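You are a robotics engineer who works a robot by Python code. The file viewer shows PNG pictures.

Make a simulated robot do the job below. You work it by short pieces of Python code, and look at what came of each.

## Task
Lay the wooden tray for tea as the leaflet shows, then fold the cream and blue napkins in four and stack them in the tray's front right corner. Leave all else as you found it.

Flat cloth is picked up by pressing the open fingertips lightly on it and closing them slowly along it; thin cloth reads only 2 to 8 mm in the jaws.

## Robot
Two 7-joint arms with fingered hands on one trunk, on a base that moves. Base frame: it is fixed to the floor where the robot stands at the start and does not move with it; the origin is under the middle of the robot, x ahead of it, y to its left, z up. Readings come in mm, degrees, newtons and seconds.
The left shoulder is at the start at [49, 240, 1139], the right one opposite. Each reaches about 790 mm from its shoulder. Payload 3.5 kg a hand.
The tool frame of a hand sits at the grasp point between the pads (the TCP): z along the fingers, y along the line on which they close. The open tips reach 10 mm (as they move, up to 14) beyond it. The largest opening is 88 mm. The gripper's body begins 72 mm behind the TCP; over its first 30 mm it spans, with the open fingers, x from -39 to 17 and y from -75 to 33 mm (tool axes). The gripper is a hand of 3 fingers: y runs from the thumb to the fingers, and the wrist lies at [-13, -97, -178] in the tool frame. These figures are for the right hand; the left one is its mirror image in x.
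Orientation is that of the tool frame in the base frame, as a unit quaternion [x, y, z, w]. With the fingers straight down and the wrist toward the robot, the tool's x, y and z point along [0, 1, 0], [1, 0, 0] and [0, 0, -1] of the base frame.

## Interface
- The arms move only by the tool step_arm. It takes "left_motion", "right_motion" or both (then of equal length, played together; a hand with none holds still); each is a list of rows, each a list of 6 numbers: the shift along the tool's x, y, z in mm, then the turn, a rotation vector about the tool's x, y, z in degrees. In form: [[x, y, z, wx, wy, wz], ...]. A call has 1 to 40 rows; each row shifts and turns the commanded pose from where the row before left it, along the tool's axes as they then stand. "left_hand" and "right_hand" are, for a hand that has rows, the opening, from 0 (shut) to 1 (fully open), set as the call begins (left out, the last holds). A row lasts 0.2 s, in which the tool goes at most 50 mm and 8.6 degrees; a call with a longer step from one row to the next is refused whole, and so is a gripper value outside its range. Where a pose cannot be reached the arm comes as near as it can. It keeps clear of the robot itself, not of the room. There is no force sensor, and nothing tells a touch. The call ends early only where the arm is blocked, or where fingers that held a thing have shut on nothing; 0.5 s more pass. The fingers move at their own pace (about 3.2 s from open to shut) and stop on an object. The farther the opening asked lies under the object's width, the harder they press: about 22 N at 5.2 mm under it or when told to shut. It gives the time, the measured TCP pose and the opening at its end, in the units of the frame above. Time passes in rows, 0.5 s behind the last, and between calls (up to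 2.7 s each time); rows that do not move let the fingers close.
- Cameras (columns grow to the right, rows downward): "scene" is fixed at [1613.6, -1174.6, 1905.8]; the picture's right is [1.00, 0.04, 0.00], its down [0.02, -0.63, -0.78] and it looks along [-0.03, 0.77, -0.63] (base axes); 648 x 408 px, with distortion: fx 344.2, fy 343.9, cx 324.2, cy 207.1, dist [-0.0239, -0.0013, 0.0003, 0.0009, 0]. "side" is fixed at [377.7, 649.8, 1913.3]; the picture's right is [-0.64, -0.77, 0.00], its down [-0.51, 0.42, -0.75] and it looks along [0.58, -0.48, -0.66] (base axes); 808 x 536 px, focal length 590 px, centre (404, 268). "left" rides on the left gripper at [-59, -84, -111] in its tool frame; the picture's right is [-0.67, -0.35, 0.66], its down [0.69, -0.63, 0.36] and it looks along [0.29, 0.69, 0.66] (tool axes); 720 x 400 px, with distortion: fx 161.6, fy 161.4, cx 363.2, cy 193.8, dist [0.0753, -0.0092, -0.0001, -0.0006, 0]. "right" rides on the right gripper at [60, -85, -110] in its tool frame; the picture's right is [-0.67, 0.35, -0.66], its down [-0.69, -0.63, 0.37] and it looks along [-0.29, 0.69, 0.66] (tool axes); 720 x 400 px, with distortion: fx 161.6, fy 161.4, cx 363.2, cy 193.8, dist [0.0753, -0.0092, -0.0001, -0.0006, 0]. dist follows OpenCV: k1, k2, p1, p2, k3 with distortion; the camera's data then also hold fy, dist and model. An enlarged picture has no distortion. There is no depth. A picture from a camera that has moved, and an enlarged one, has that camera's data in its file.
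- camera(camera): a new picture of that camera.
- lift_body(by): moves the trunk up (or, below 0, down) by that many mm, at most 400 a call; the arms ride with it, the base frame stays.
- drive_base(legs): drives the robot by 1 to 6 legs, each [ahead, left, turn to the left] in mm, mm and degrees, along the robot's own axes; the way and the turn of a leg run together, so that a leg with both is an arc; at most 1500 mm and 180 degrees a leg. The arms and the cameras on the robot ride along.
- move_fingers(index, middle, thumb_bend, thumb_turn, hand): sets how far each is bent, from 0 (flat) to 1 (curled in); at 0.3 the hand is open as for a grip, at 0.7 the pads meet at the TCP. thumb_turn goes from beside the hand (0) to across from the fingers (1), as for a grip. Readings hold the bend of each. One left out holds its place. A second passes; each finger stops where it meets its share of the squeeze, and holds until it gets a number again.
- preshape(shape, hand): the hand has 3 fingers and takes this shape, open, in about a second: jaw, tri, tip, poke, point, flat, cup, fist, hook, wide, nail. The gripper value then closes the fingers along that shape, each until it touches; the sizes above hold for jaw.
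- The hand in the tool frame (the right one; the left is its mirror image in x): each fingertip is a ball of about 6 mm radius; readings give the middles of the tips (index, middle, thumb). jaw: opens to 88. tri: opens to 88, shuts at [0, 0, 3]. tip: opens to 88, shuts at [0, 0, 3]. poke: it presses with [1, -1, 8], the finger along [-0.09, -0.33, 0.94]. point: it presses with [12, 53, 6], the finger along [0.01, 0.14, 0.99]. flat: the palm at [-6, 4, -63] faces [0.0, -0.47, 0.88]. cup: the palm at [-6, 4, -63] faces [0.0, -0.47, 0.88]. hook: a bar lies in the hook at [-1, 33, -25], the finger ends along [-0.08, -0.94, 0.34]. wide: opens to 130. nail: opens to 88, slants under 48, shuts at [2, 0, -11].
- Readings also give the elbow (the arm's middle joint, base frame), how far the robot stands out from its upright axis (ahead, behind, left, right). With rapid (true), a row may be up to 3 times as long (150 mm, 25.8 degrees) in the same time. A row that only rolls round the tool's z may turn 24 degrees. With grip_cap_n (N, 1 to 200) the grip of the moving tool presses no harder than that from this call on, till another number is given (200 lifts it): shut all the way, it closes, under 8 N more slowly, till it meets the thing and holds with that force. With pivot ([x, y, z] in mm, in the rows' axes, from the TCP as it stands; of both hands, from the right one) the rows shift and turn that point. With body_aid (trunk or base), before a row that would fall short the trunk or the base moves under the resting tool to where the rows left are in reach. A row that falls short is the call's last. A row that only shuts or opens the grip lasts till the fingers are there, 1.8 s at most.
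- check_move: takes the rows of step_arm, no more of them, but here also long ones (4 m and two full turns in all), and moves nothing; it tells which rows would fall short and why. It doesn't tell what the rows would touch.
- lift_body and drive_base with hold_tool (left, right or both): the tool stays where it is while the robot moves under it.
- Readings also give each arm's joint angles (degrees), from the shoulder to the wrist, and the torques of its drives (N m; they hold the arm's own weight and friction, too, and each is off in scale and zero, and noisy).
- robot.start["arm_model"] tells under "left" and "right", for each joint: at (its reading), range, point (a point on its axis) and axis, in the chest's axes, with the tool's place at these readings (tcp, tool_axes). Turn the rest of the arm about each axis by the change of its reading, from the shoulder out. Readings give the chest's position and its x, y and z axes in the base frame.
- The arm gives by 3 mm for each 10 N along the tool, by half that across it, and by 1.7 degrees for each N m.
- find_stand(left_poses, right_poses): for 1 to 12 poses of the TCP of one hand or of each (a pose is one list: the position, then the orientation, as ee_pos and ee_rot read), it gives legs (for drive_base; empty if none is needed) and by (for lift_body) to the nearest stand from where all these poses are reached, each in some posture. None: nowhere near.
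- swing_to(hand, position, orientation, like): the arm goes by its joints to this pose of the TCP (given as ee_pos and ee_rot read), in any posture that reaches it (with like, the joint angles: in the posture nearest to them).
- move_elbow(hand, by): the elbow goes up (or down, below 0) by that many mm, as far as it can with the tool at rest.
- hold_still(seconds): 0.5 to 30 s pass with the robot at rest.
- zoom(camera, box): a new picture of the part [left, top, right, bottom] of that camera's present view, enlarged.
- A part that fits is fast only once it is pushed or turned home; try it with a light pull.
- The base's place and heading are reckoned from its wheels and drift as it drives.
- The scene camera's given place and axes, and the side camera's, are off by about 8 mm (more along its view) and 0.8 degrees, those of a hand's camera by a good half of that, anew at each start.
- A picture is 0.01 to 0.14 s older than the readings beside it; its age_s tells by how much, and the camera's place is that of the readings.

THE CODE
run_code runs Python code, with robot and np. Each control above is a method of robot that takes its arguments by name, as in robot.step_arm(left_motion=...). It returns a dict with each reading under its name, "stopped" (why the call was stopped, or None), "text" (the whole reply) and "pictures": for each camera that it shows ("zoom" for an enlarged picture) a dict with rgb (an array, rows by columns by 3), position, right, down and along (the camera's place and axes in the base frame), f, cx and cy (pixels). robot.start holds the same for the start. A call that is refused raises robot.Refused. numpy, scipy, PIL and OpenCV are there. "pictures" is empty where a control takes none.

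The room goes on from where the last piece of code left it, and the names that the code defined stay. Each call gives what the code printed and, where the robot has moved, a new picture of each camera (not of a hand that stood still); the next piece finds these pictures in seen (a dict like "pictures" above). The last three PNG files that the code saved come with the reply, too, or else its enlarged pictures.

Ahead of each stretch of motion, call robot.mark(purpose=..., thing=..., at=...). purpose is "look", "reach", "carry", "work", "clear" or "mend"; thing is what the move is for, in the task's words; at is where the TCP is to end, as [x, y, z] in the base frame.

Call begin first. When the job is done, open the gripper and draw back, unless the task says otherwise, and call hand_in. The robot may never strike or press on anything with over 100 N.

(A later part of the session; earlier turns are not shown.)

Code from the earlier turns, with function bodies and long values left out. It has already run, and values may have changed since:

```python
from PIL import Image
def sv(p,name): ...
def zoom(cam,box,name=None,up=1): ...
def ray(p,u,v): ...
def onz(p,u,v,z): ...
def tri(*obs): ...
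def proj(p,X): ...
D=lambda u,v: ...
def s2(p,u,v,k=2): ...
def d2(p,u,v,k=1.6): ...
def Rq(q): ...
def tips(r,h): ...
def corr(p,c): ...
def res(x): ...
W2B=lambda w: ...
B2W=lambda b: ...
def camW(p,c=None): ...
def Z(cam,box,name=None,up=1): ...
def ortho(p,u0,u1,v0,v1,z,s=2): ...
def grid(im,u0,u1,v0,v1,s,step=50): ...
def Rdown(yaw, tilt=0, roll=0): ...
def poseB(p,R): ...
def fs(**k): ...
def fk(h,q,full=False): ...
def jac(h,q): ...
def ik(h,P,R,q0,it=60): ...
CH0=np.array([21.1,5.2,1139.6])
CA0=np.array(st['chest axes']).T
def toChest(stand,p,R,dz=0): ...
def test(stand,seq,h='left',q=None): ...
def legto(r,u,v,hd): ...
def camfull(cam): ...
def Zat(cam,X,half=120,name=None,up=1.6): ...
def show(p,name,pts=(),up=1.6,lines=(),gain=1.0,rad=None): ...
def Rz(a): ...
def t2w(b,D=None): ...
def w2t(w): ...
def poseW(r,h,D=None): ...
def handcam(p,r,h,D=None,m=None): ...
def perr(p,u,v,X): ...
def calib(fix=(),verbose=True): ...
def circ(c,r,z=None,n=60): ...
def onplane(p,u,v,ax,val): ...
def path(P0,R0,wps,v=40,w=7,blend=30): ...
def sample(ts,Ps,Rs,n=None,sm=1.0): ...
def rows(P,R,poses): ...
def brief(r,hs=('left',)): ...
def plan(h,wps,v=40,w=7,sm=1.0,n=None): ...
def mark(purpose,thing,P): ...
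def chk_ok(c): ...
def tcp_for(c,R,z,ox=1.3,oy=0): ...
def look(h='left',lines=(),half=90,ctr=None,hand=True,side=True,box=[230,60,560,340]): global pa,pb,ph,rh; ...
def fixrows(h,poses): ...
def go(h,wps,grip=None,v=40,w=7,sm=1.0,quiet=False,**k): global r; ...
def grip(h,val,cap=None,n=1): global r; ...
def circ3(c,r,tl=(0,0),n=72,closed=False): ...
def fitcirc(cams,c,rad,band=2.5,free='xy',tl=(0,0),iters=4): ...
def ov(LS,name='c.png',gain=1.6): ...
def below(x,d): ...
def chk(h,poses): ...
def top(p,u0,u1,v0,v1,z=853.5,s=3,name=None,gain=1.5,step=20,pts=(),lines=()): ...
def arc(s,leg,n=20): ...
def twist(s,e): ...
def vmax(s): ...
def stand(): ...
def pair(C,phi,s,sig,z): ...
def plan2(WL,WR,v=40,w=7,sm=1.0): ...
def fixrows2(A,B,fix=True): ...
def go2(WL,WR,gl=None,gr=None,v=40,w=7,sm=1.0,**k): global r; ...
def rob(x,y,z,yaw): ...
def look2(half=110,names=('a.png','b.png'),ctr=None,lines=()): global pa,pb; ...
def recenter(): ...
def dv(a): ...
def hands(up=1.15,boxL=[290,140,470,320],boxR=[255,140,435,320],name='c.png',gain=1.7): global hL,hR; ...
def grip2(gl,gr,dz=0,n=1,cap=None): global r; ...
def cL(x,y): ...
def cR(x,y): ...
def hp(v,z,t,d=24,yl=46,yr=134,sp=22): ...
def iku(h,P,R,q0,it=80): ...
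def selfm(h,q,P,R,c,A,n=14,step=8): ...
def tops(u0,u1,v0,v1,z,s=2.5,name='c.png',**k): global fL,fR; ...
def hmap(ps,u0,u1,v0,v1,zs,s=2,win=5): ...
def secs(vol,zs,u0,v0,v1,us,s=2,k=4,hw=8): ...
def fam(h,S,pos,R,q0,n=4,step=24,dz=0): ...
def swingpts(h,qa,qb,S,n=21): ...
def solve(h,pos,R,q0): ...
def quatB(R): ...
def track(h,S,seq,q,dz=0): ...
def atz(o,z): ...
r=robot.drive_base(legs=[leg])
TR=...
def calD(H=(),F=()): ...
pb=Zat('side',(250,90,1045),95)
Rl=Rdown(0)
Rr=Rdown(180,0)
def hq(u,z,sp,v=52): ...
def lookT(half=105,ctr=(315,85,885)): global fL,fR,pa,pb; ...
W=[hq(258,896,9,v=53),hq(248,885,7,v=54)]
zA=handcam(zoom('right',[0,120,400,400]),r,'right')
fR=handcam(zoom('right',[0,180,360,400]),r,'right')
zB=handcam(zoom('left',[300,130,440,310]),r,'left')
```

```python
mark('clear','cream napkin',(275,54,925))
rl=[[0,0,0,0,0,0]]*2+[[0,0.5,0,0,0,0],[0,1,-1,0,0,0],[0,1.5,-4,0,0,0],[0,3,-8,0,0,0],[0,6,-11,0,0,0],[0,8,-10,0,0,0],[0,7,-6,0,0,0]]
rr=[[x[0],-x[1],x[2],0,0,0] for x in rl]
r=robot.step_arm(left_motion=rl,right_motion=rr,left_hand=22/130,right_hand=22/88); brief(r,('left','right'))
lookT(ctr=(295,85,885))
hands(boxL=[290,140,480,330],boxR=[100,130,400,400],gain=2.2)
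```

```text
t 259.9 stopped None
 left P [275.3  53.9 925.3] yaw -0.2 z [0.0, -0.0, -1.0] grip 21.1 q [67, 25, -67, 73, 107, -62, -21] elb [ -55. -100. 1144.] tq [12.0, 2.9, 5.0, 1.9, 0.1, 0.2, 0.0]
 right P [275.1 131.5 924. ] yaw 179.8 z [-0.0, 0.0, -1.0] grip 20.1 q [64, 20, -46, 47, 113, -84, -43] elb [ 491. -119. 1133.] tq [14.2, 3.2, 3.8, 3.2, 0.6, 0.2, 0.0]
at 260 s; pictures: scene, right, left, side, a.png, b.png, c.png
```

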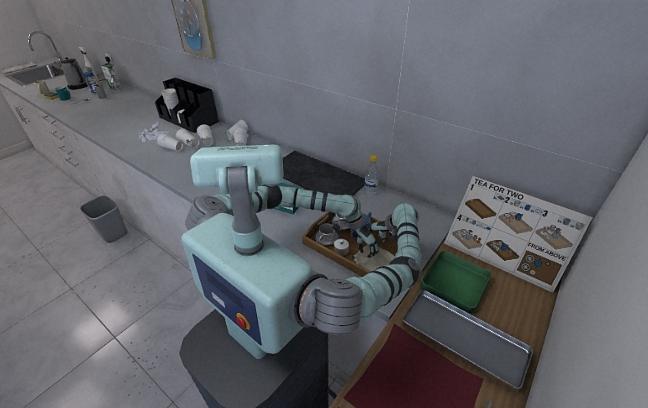

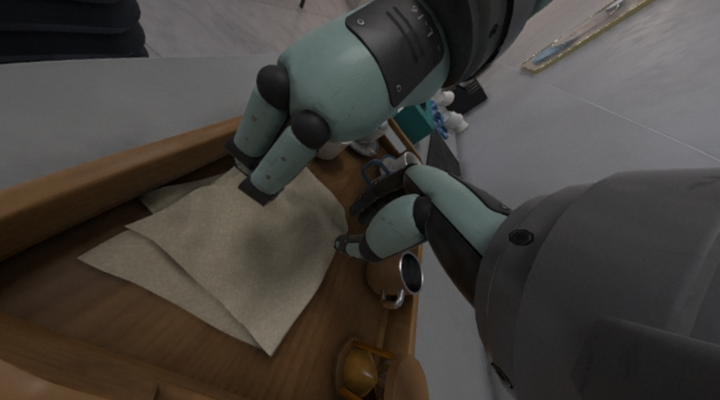

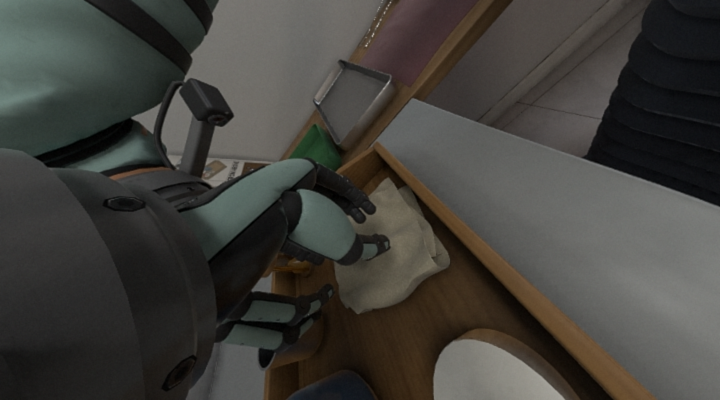

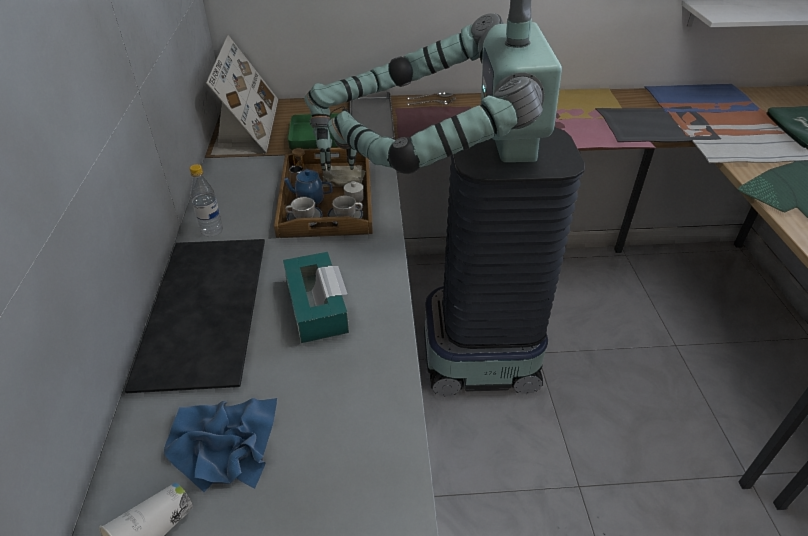

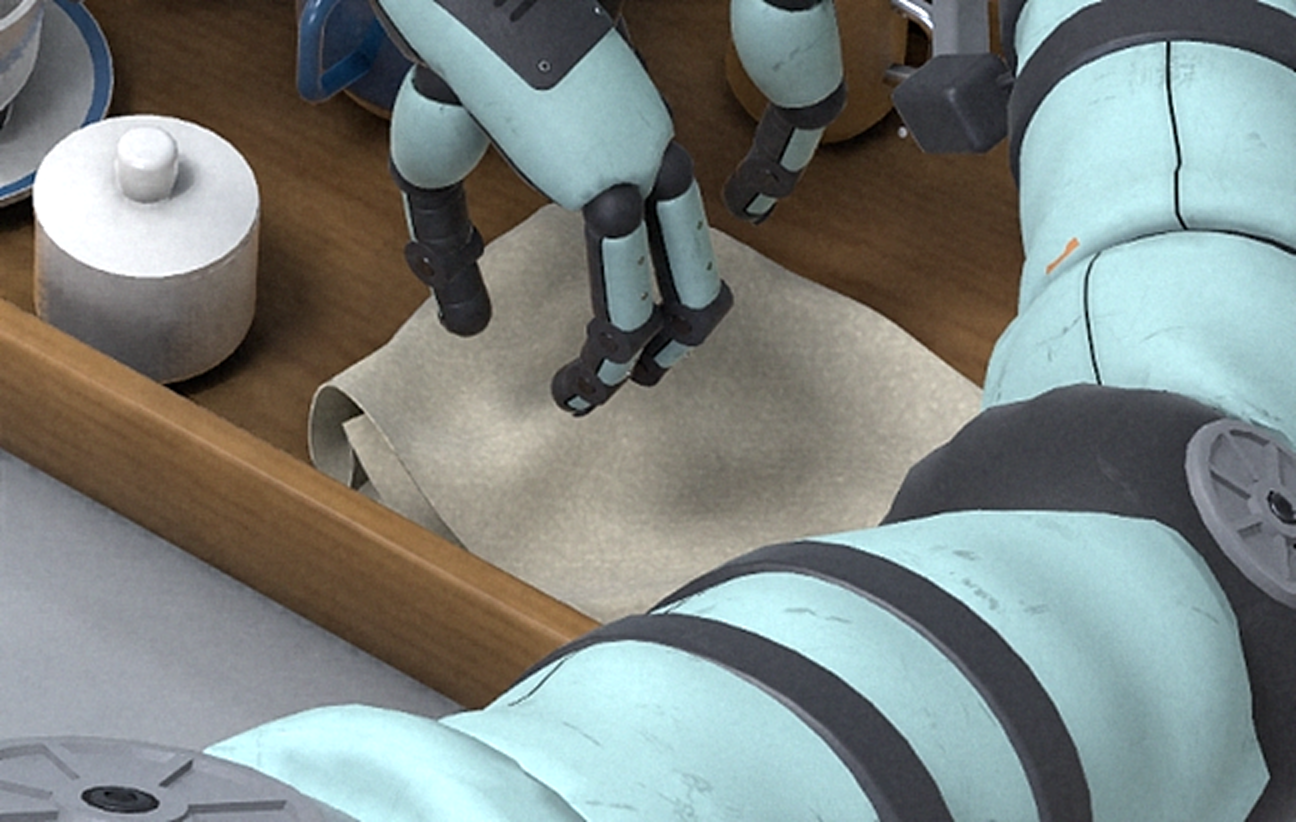

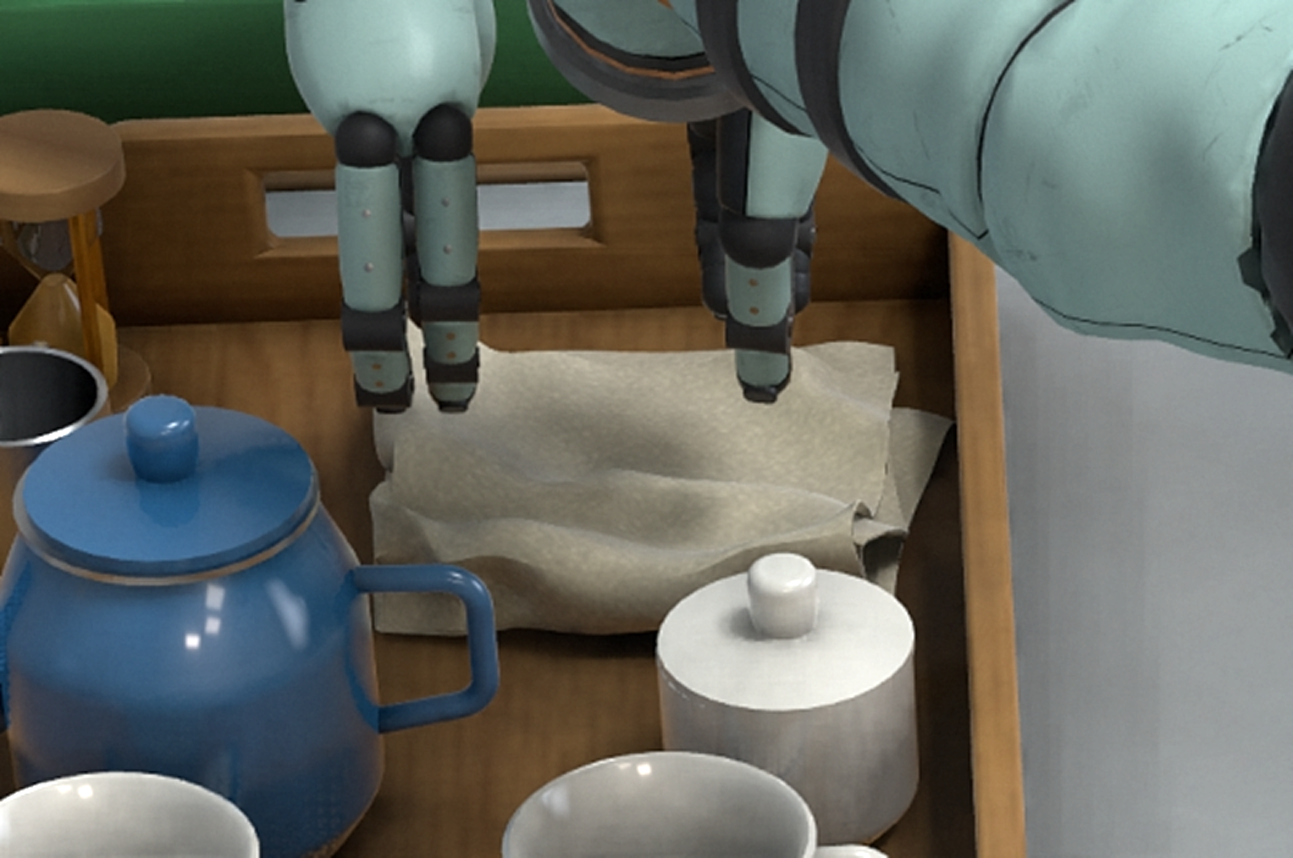

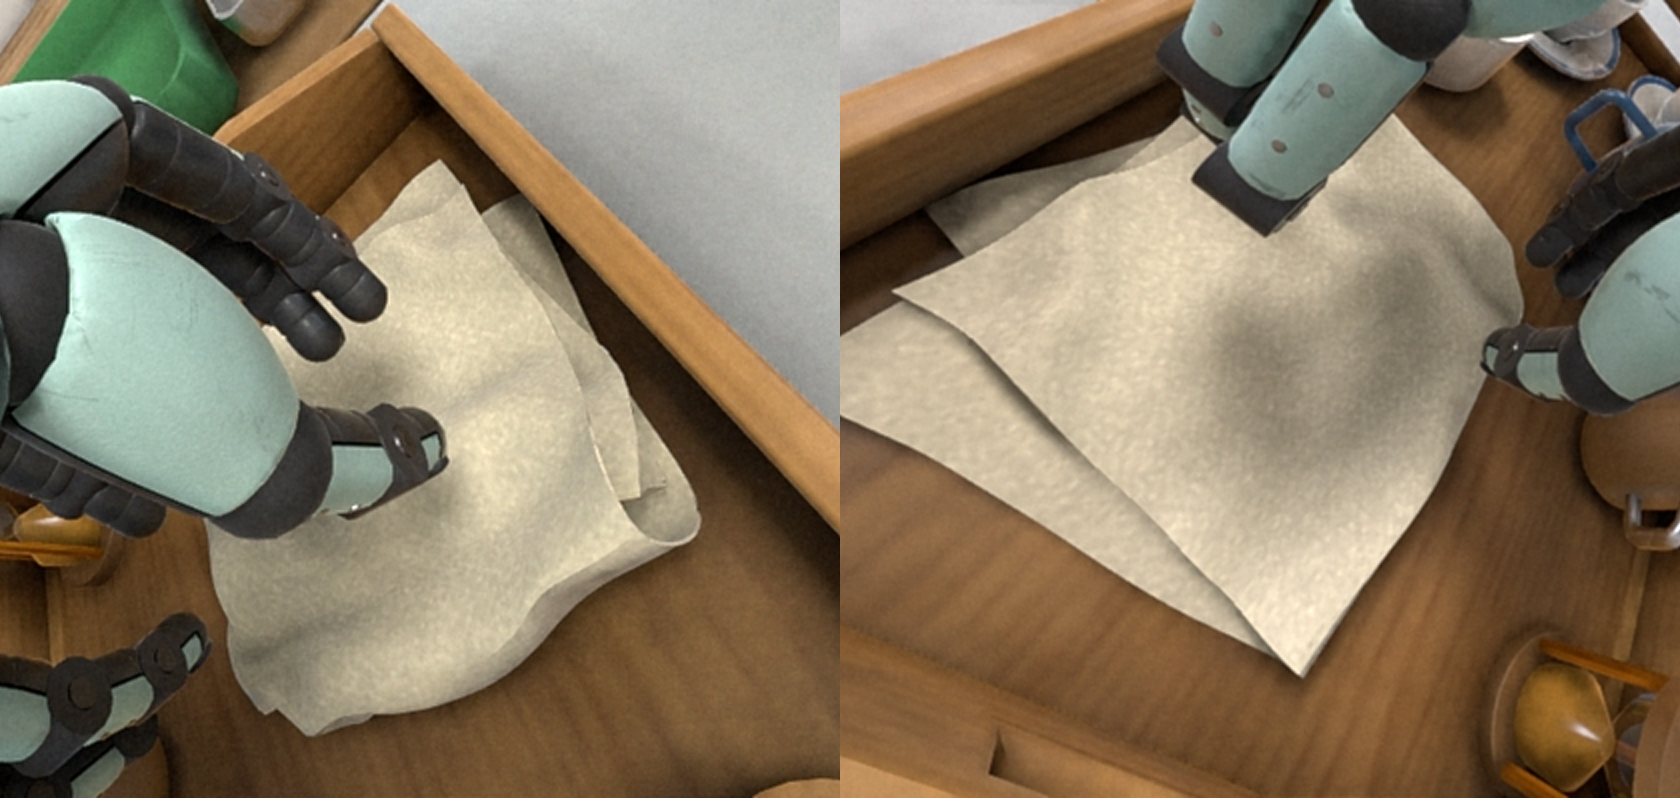

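```python
def hq2(u,z,sp,v=54): return ((u,v,z),Rl,sp),((u,v+77.5,z),Rr,sp)
W=[hq2(259,897,14),hq2(257,873.5,7)]
mark('work','cream napkin',(257,54,873.5))
go2([w[0] for w in W],[w[1] for w in W],sm=0.7)
print(t2w(tips(r,'left')),t2w(tips(r,'right')))
lookT(ctr=(295,85,885))
```

```text
t 262.0 stopped None
 left P [257.8  53.5 873.9] yaw 0.4 z [-0.0, 0.0, -1.0] grip 21.1 q [62, 24, -67, 69, 105, -59, -28] elb [ -58. -114. 1116.] tq [11.4, 2.6, 4.2, 1.6, 0.2, 0.0, -0.0]
 right P [257.1 132.4 873.7] yaw -179.5 z [0.0, 0.0, -1.0] grip 20.5 q [65, 11, -45, 30, 111, -79, -55] elb [ 445. -121. 1127.] tq [12.8, 2.7, 2.2, 2.6, 0.1, 0.2, -0.0]
[[275.   48.8 869.8]
 [274.6  62.2 870.6]
 [240.7  52.3 870.9]] [[240.2 127.5 871. ]
 [239.8 141.  870.8]
 [274.1 133.1 870.1]]
at 262 s; pictures: scene, right, left, side, a.png, b.png
```

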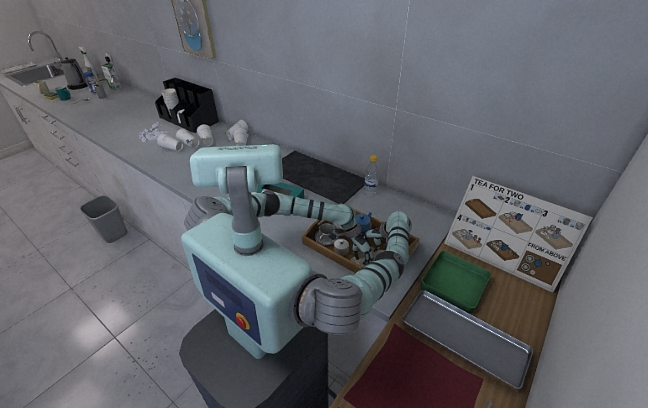

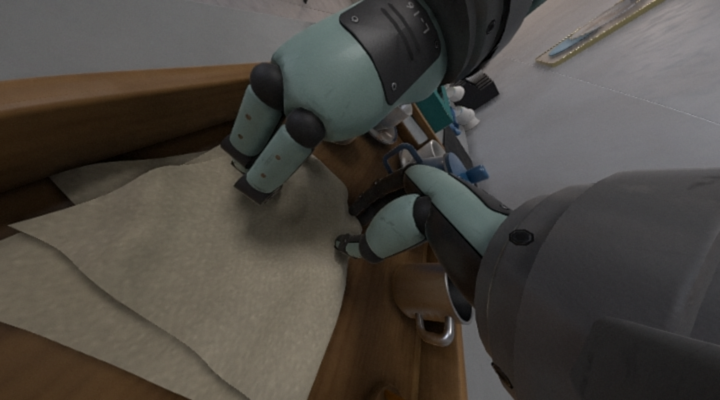

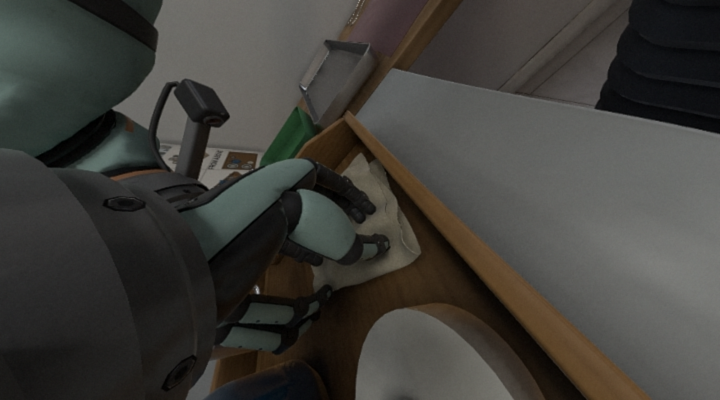

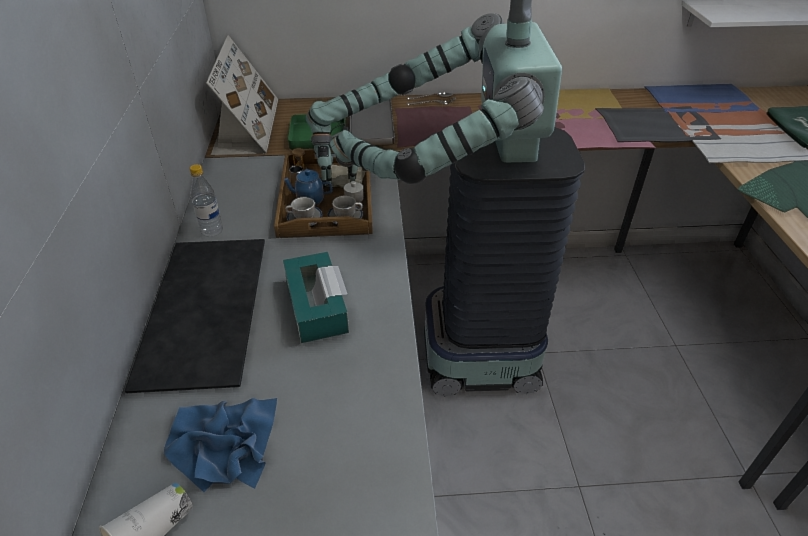

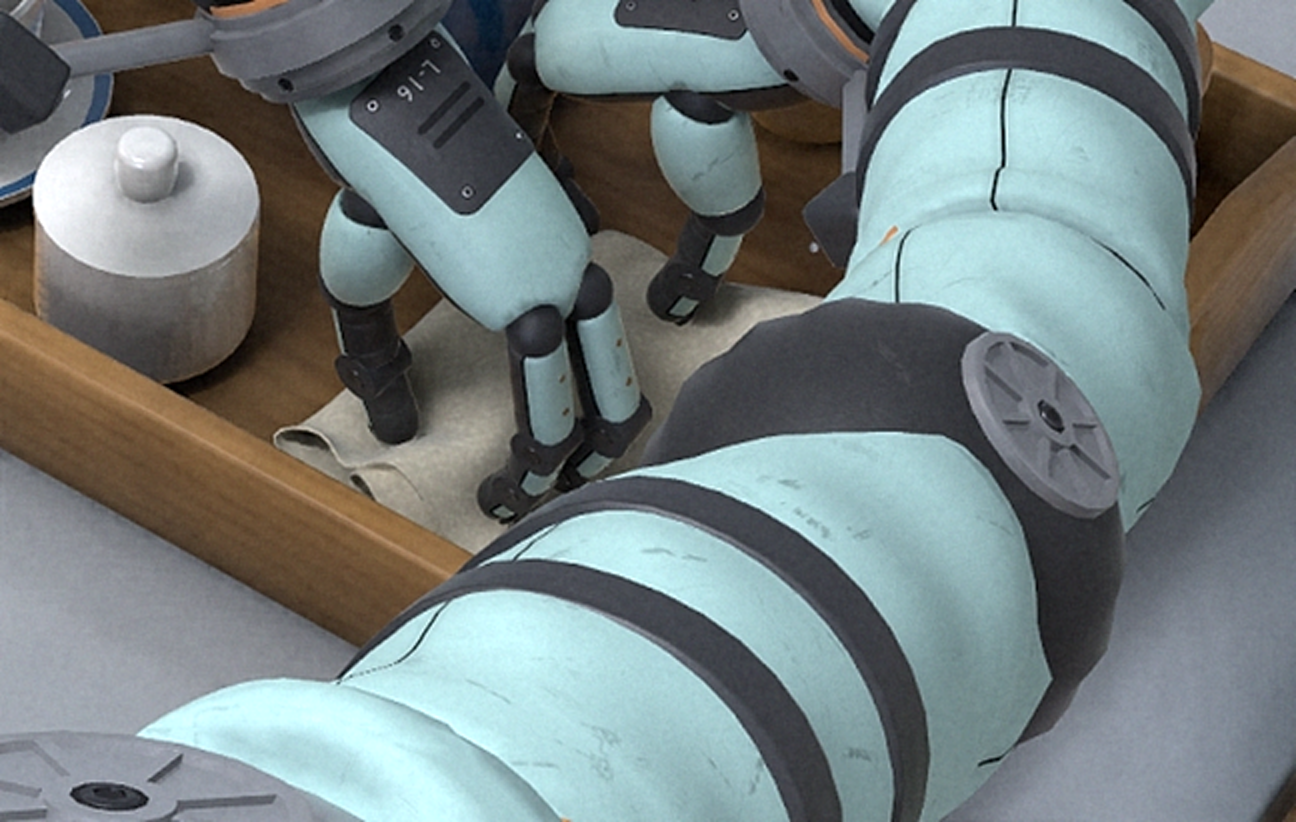

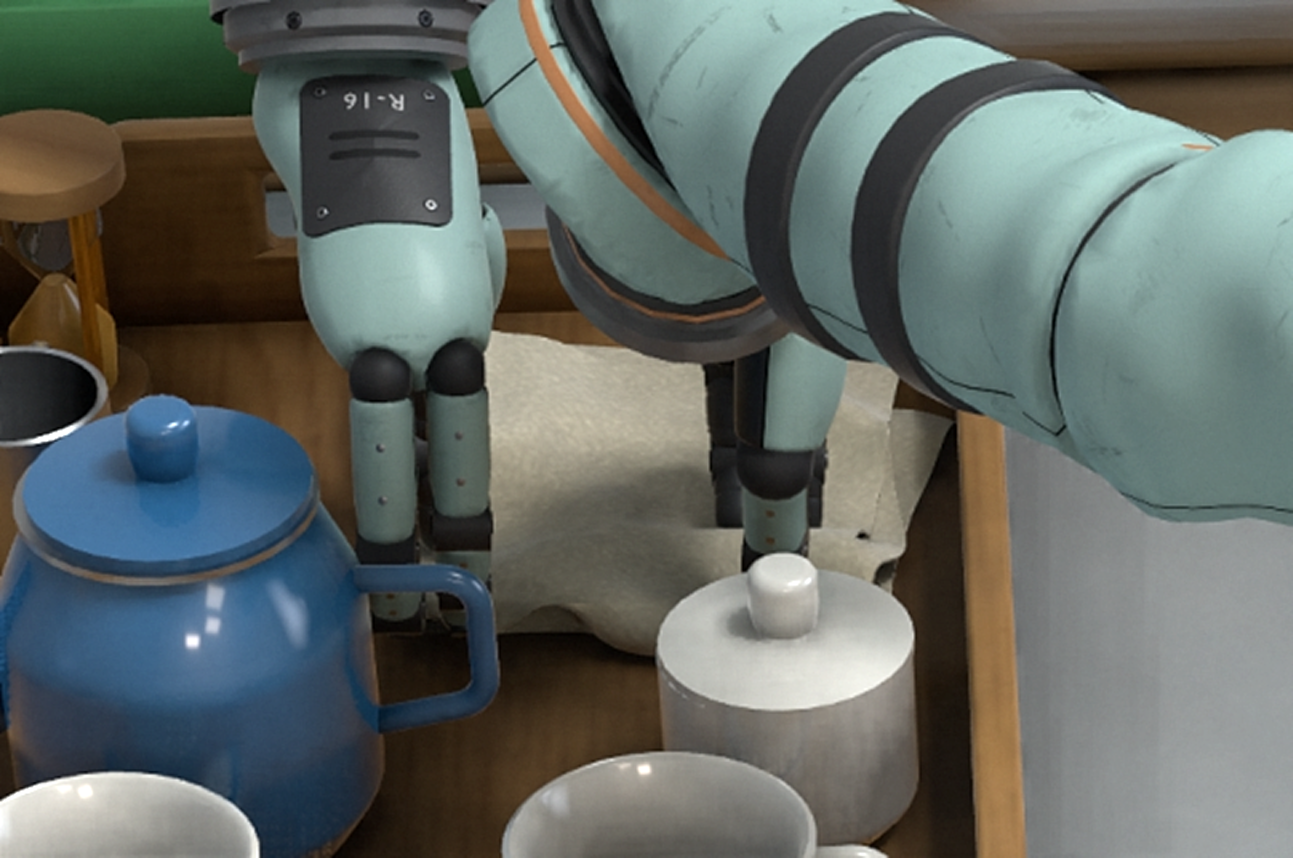

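```python
W=[hq2(258,872.3,3),hq2(277,872.3,5,v=55.5)]
mark('carry','cream napkin',(277,55.5,872.3))
go2([w[0] for w in W],[w[1] for w in W],sm=0.7)
mark('clear','cream napkin',(270,40,985))
go2([((277,55,895),Rl,12),((262,35,985),Rdown(10),30)],[((277,133,895),Rr,12),((300,115,985),Rdown(170),30)],gl=40/130,gr=40/88)
lookT(ctr=(305,85,885))
fR=handcam(zoom('right',[60,120,400,400]),r,'right'); fL=handcam(zoom('left',[330,130,530,330]),r,'left')
Image.fromarray(np.hstack([top(p,220,400,0,180,865,4.5,gain=2.2) for p in (fL,fR)])).save('c.png')
```

```text
t 263.6 stopped None
 left P [277.3  55.1 872.9] yaw -0.2 z [0.0, -0.0, -1.0] grip 22.0 q [63, 20, -67, 64, 106, -59, -29] elb [ -37. -111. 1115.] tq [11.4, 1.6, 3.9, 1.7, 0.1, 0.1, 0.0]
 right P [276.3 133.2 872.4] yaw 180.0 z [-0.0, -0.0, -1.0] grip 18.6 q [64, 13, -44, 32, 112, -80, -56] elb [ 458. -122. 1123.] tq [12.9, 2.5, 2.2, 2.4, -0.0, 0.1, -0.0]
t 265.6 stopped None
 left P [262.5  35.5 985. ] yaw 10.1 z [0.0, -0.0, -1.0] grip 40.6 q [72, 35, -70, 91, 99, -60, 4] elb [ -95.  -94. 1185.] tq [11.5, 2.6, 5.4, 1.1, 0.1, 0.1, 0.0]
 right P [299.2 115.3 985.7] yaw 169.8 z [0.01, 0.0, -1.0] grip 39.4 q [63, 33, -47, 71, 111, -82, -20] elb [ 557. -131. 1145.] tq [13.5, 3.2, 5.1, 2.3, 0.4, 0.2, -0.0]
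at 266 s; pictures: scene, right, left, side, a.png, b.png, c.png
```

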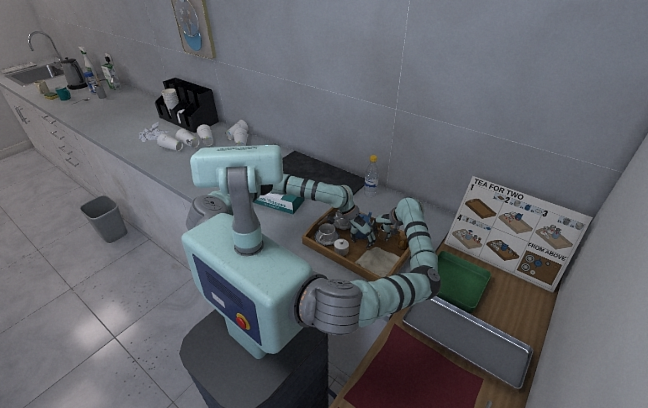

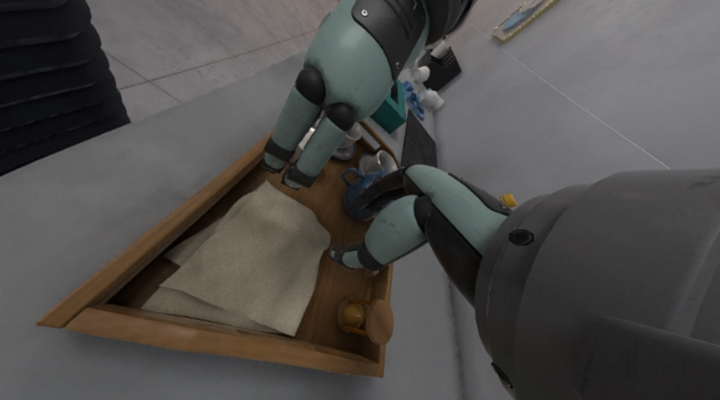

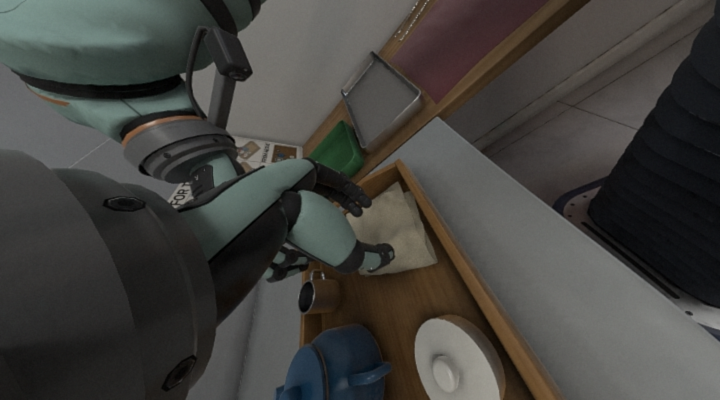

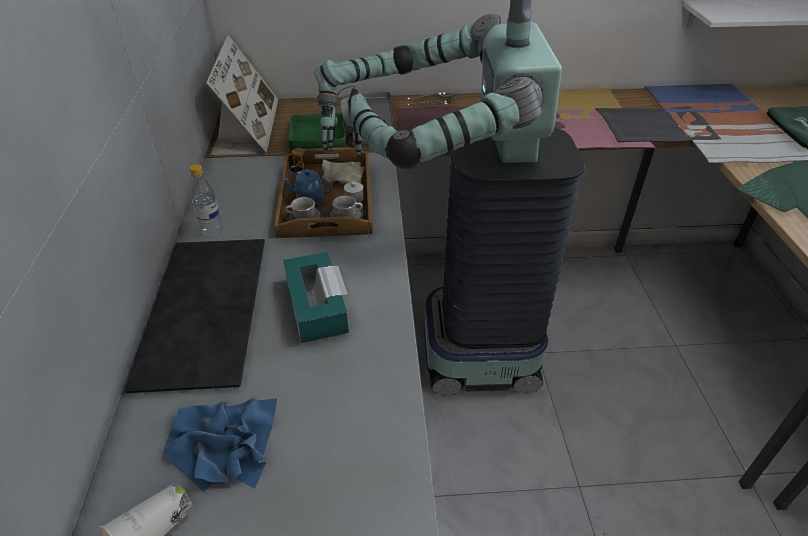

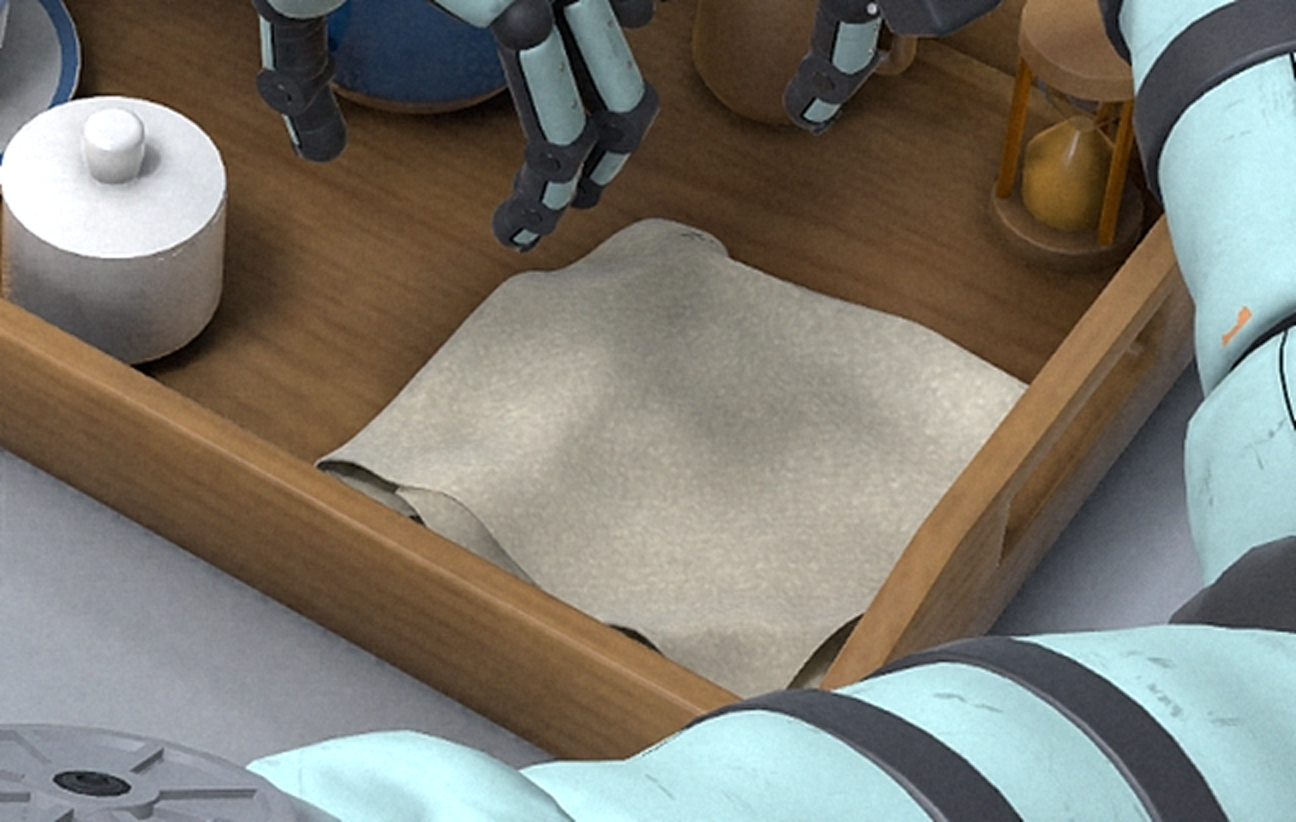

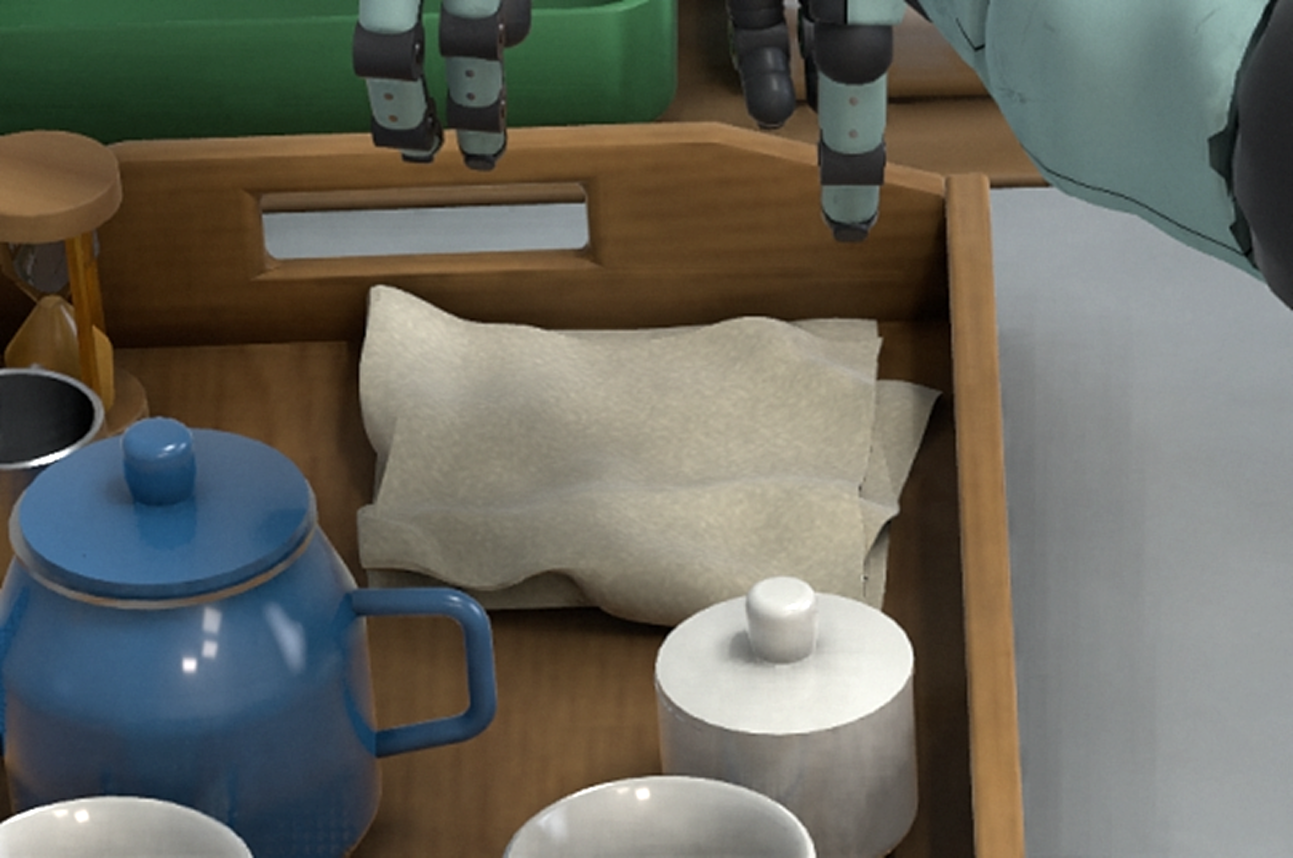

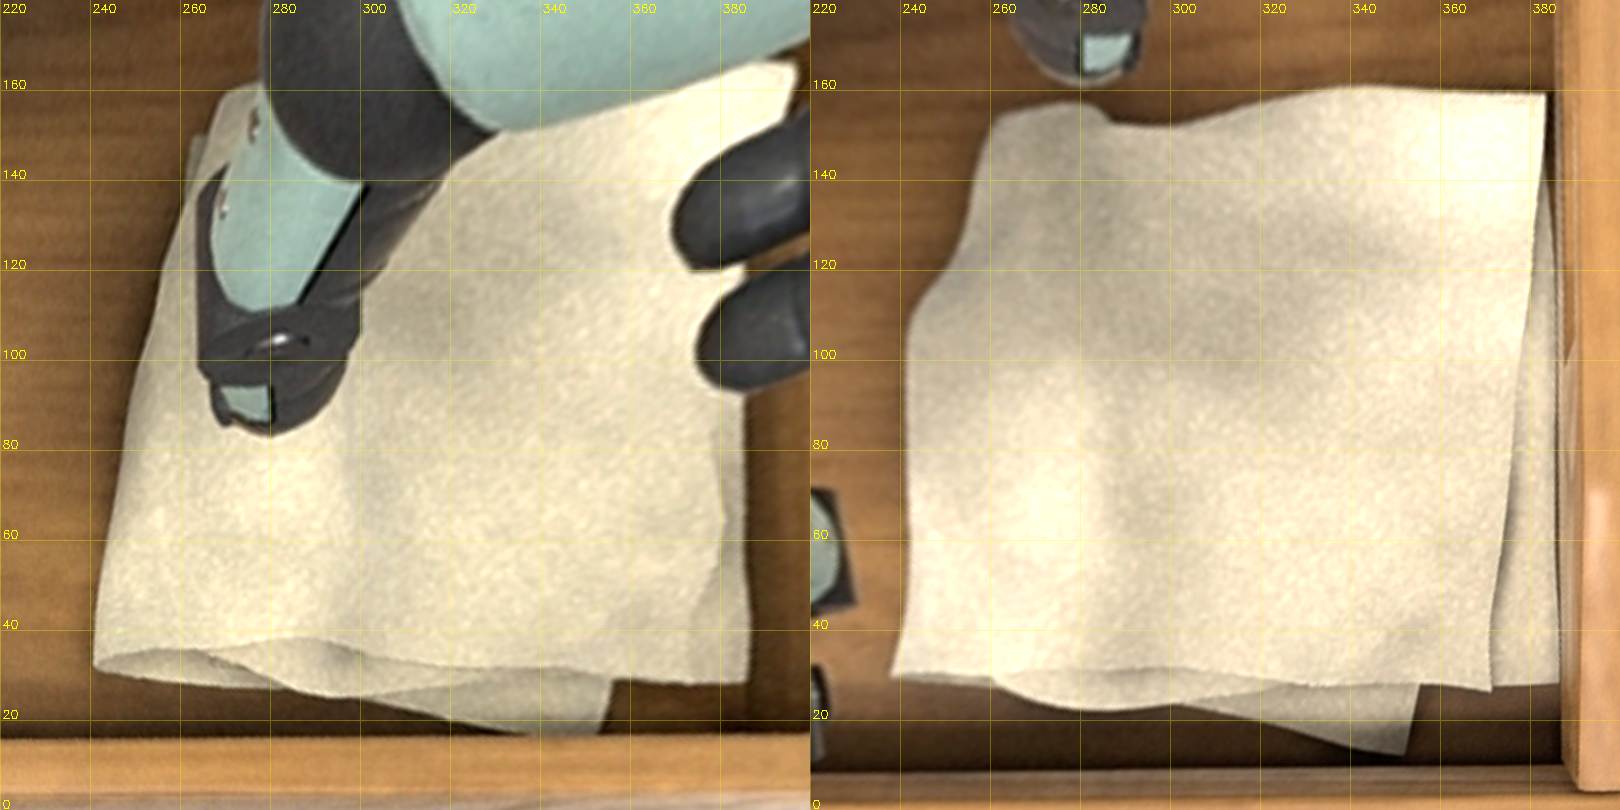

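```python
pa=Zat('scene',(-680,320,865),110); pb=Zat('side',(-680,320,865),135)
show(pa,'a.png',[(-564.8,225.2,853.5),(-773.3,249.1,853.5)],2,(),1.7); 
top(pb,-830,-530,200,460,854,4,'b.png',gain=2.0)
```

```text
at 266 s; pictures: a.png, b.png
```

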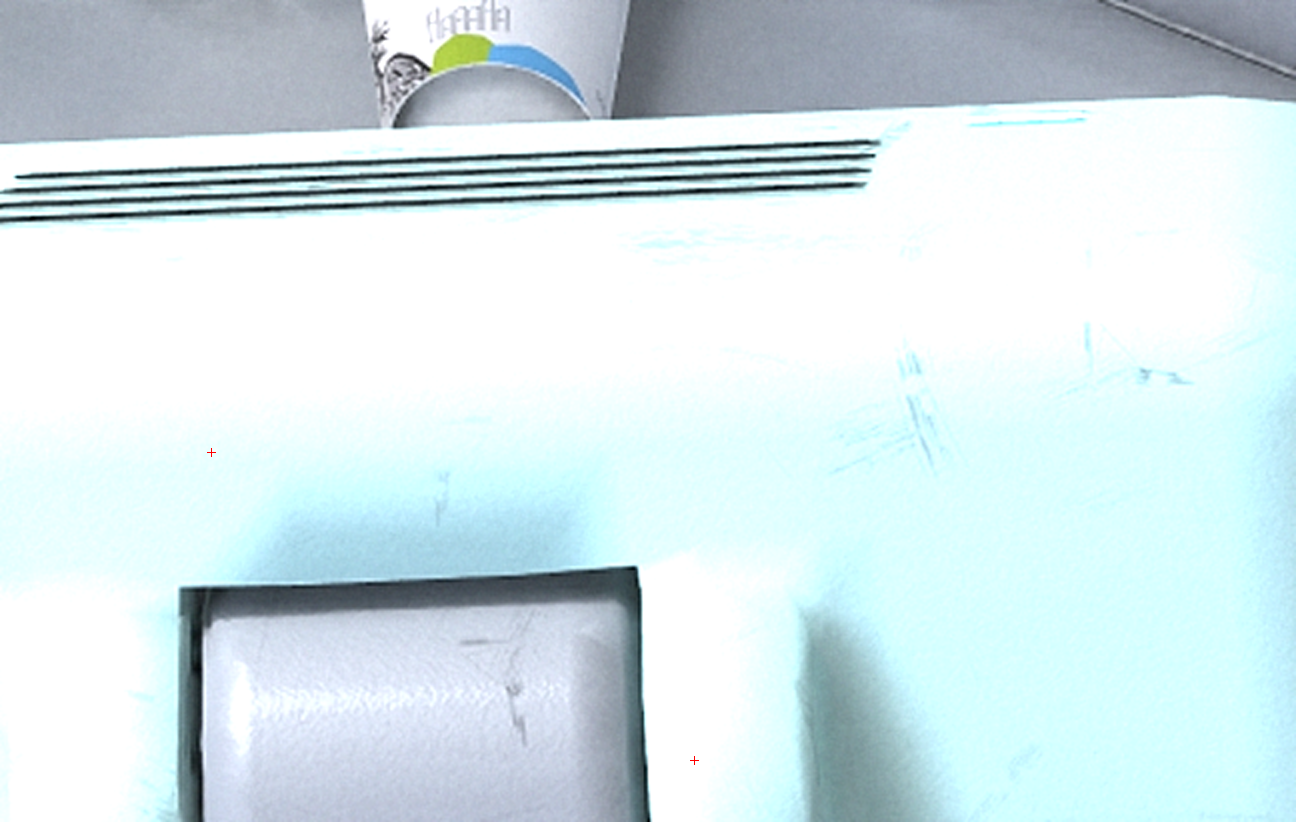

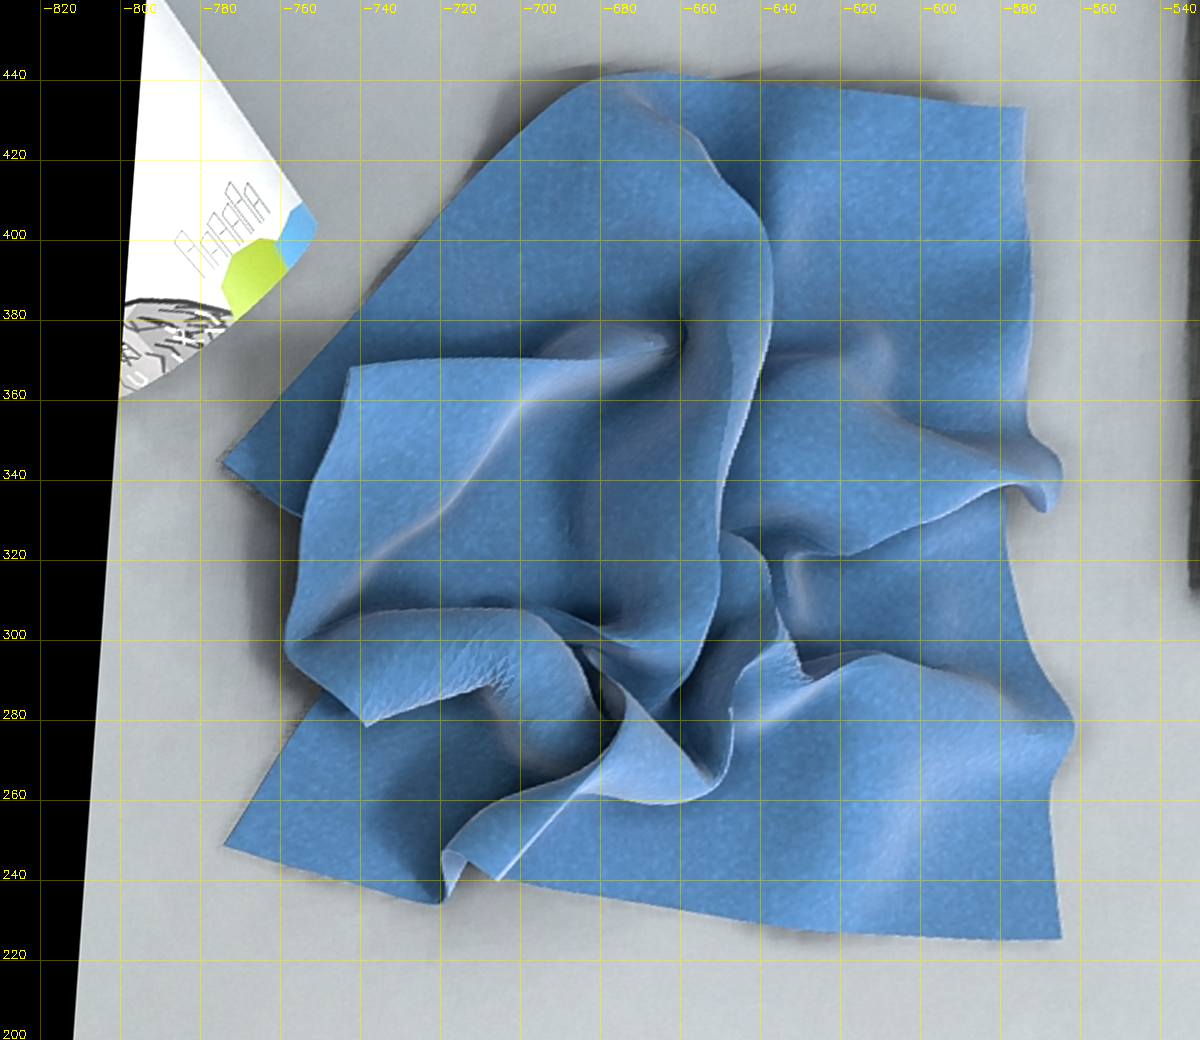

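```python
for S2 in [(-665,-400,90)]:
    dz=100; print(S2,twist(stand(),S2),vmax(S2))
    track('left',S2,[((-750,175,1020),Rdown(20)),((-745,260,862),Rdown(20)),((-765,120,1135),Rdown(45)),((-765,20,1090),Rdown(45)),((-765,180,945),Rdown(45)),((-765,50,878),Rdown(45)),((-665,40,862),Rdown(0))],r['left_joint angles'],dz)
    track('right',S2,[((-580,175,1020),Rdown(137)),((-590,249,862),Rdown(137)),((-565,120,1135),Rdown(135)),((-565,20,1090),Rdown(135)),((-565,180,945),Rdown(135)),((-565,50,878),Rdown(135)),((-665,117,862),Rdown(180))],r['right_joint angles'],dz)
```

```text
(-665, -400, 90) [15.424989655102118, 885.5196289983742, 2.0287872439569696] -150.0
  left (-750, 175, 1020) [ 77.  47. -62.  82. 113. -67.  -7.] elb [-1042.   -56.  1198.] margin 51.0 0
  left (-745, 260, 862) [ 80.   8. -49.   0. 122. -67. -63.] elb [-890.  -41. 1132.] margin -2.0 14
  left (-765, 120, 1135) [139. -14. -36. -86. 129. -85. -62.] elb [-675. -161. 1387.] margin -88.0 0
  left (-765, 20, 1090) [ 146.  -25.  -28. -109.  141.  -87.  -76.] elb [-638. -212. 1373.] margin -111.0 0
  left (-765, 180, 945) [108. -14. -39. -65. 138. -66. -77.] elb [-707.  -88. 1267.] margin -67.0 0
  left (-765, 50, 878) [ 107.  -27.  -29.  -90.  162.  -69. -101.] elb [-664. -132. 1245.] margin -92.0 0
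  left (-665, 40, 862) [ 103.  -30.  -36.  -69.  145.  -83. -106.] elb [-659. -142. 1224.] margin -71.0 0
  right (-580, 175, 1020) [ 67.  45. -49.  92.  89. -74.  29.] elb [-288.  -71. 1157.] margin 52.0 0
  right (-590, 249, 862) [ 64.  23. -49.  49.  84. -54.  -8.] elb [-387.  -61. 1098.] margin 46.0 0
  right (-565, 120, 1135) [ 76.  57. -46. 108. 103. -86.  46.] elb [-251.  -79. 1227.] margin 36.0 0
  right (-565, 20, 1090) [ 68.  64. -47. 133.  93. -84.  62.] elb [-215. -113. 1213.] margin 11.0 0
  right (-565, 180, 945) [ 60.  43. -51.  88.  80. -66.  23.] elb [-288.  -87. 1120.] margin 56.0 0
  right (-565, 50, 878) [ 42.  49. -53. 113.  59. -65.  40.] elb [-242. -158. 1072.] margin 31.0 0
  right (-665, 117, 862) [ 65.  28. -64.  70. 108. -62. -33.] elb [-365.  -64. 1101.] margin 51.0 0
at 266 s; pictures: none, as the robot has not moved
```

```python
for S2 in [(-670,-405,90)]:
    dz=0; print(S2,twist(stand(),S2),vmax(S2))
    track('left',S2,[((-750,175,930),Rdown(20)),((-745,260,862),Rdown(20)),((-765,120,1135),Rdown(45)),((-765,20,1090),Rdown(45)),((-765,180,945),Rdown(45)),((-765,50,878),Rdown(45)),((-665,40,862),Rdown(0))],r['left_joint angles'],dz)
    track('right',S2,[((-580,175,930),Rdown(137)),((-590,249,862),Rdown(137)),((-565,120,1135),Rdown(135)),((-565,20,1090),Rdown(135)),((-565,180,945),Rdown(135)),((-565,50,878),Rdown(135)),((-665,117,862),Rdown(180))],r['right_joint angles'],dz)
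print(r['chest position'],r['chest axes'],CH0,CA0)
```

```text
(-670, -405, 90) [10.336989538987558, 890.4305840283413, 2.0287872439569696] -155.0
  left (-750, 175, 930) [ 78.  46. -61.  81. 114. -68.  -7.] elb [-1041.   -57.  1103.] margin 50.0 0
  left (-745, 260, 862) [ 81.  24. -57.  34. 120. -72. -36.] elb [-929.  -32. 1076.] margin 32.0 0
  left (-765, 120, 1135) [105.  64. -67. 100. 120. -78.  41.] elb [-1077.   -92.  1247.] margin 44.0 0
  left (-765, 20, 1090) [103.  73. -68. 127. 111. -73.  58.] elb [-1116.  -126.  1246.] margin 17.0 0
  left (-765, 180, 945) [ 85.  53. -72.  92.  96. -59.  30.] elb [-1062.   -64.  1142.] margin 52.0 0
  left (-765, 50, 878) [ 74.  62. -76. 122.  69. -58.  58.] elb [-1109.  -101.  1112.] margin 22.0 0
  left (-665, 40, 862) [ 84.  44. -83. 101. 108. -47. -10.] elb [-1021.   -47.  1113.] margin 43.0 0
  right (-580, 175, 930) [ 68.  46. -49.  91.  91. -75.  28.] elb [-292.  -74. 1063.] margin 53.0 0
  right (-590, 249, 862) [ 70.  31. -48.  61.  89. -66.   5.] elb [-361.  -53. 1039.] margin 54.0 0
  right (-565, 120, 1135) [ 90.  59. -45. 100. 117. -96.  46.] elb [-269.  -77. 1187.] margin 44.0 0
  right (-565, 20, 1090) [ 83.  69. -44. 127. 113. -90.  61.] elb [-224. -114. 1180.] margin 17.0 0
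  right (-565, 180, 945) [ 69.  48. -47.  92.  92. -77.  29.] elb [-285.  -76. 1070.] margin 52.0 0
  right (-565, 50, 878) [ 52.  56. -50. 122.  75. -75.  48.] elb [-231. -136. 1031.] margin 22.0 0
  right (-665, 117, 862) [ 69.  34. -56.  80. 111. -75. -19.] elb [-351.  -58. 1035.] margin 53.0 0
[1388.6, -614.8, 1244.0] [[0.5994, 0.7987, -0.0534], [-0.7998, 0.6002, 0.0001], [0.0321, 0.0427, 0.9986]] [  21.1    5.2 1139.6] [[ 1.   0.   0.1]
 [-0.   1.   0. ]
 [-0.1 -0.   1. ]]
at 266 s; pictures: none, as the robot has not moved
```

```python
mark('reach','blue napkin',(-760,185,940))
go2([((215,70,1035),Rdown(14),35),((150,162,1045),Rdown(18.5),35)],[((315,130,1035),Rdown(152),35),((330,146,1045),Rdown(134.5),35)],gl=32/130,gr=36/88)
leg=twist(stand(),(-668,-405,90)); print(leg)
r=robot.drive_base(legs=[leg]); print(r['stopped'],stand()); recenter()
r=robot.lift_body(by=-100); brief(r,('left','right'))
look2(half=170,ctr=(-670,240,910))
hands(boxL=[250,80,500,330],boxR=[220,80,470,330])
```

```text
t 267.7 stopped None
 left P [ 150.4  162.  1045.4] yaw 18.4 z [-0.0, 0.0, -1.0] grip 32.9 q [76, 40, -61, 67, 119, -72, -15] elb [-113.  -94. 1218.] tq [13.0, 4.3, 4.5, 0.8, 0.1, 0.2, -0.0]
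 right P [ 329.9  145.3 1046.3] yaw 134.7 z [-0.01, -0.0, -1.0] grip 36.6 q [67, 42, -50, 83, 93, -74, 22] elb [ 593. -134. 1184.] tq [12.6, 3.9, 5.8, 1.6, 0.1, 0.3, -0.0]
[10.372398556217068, 888.430792999125, 2.0287872439569696]
None (np.float64(-660.187128739371), np.float64(-395.8913873230365), np.float64(89.57121275604304))
t 274.7 stopped None
 left P [-742.7  194.1  946.8] yaw 20.1 z [-0.01, -0.0, -1.0] grip 32.9 q [73, 42, -47, 78, 111, -81, -4] elb [-1016.   -51.  1079.] tq [12.3, 3.7, 4.5, 1.4, 0.1, 0.2, -0.0]
 right P [-562.3  181.9  947.9] yaw 135.6 z [-0.0, -0.0, -1.0] grip 36.6 q [71, 48, -50, 93, 92, -75, 30] elb [-271.  -69. 1083.] tq [11.8, 3.7, 5.8, 1.0, -0.0, 0.4, -0.0]
at 275 s; pictures: scene, right, left, side, a.png, b.png, c.png
```

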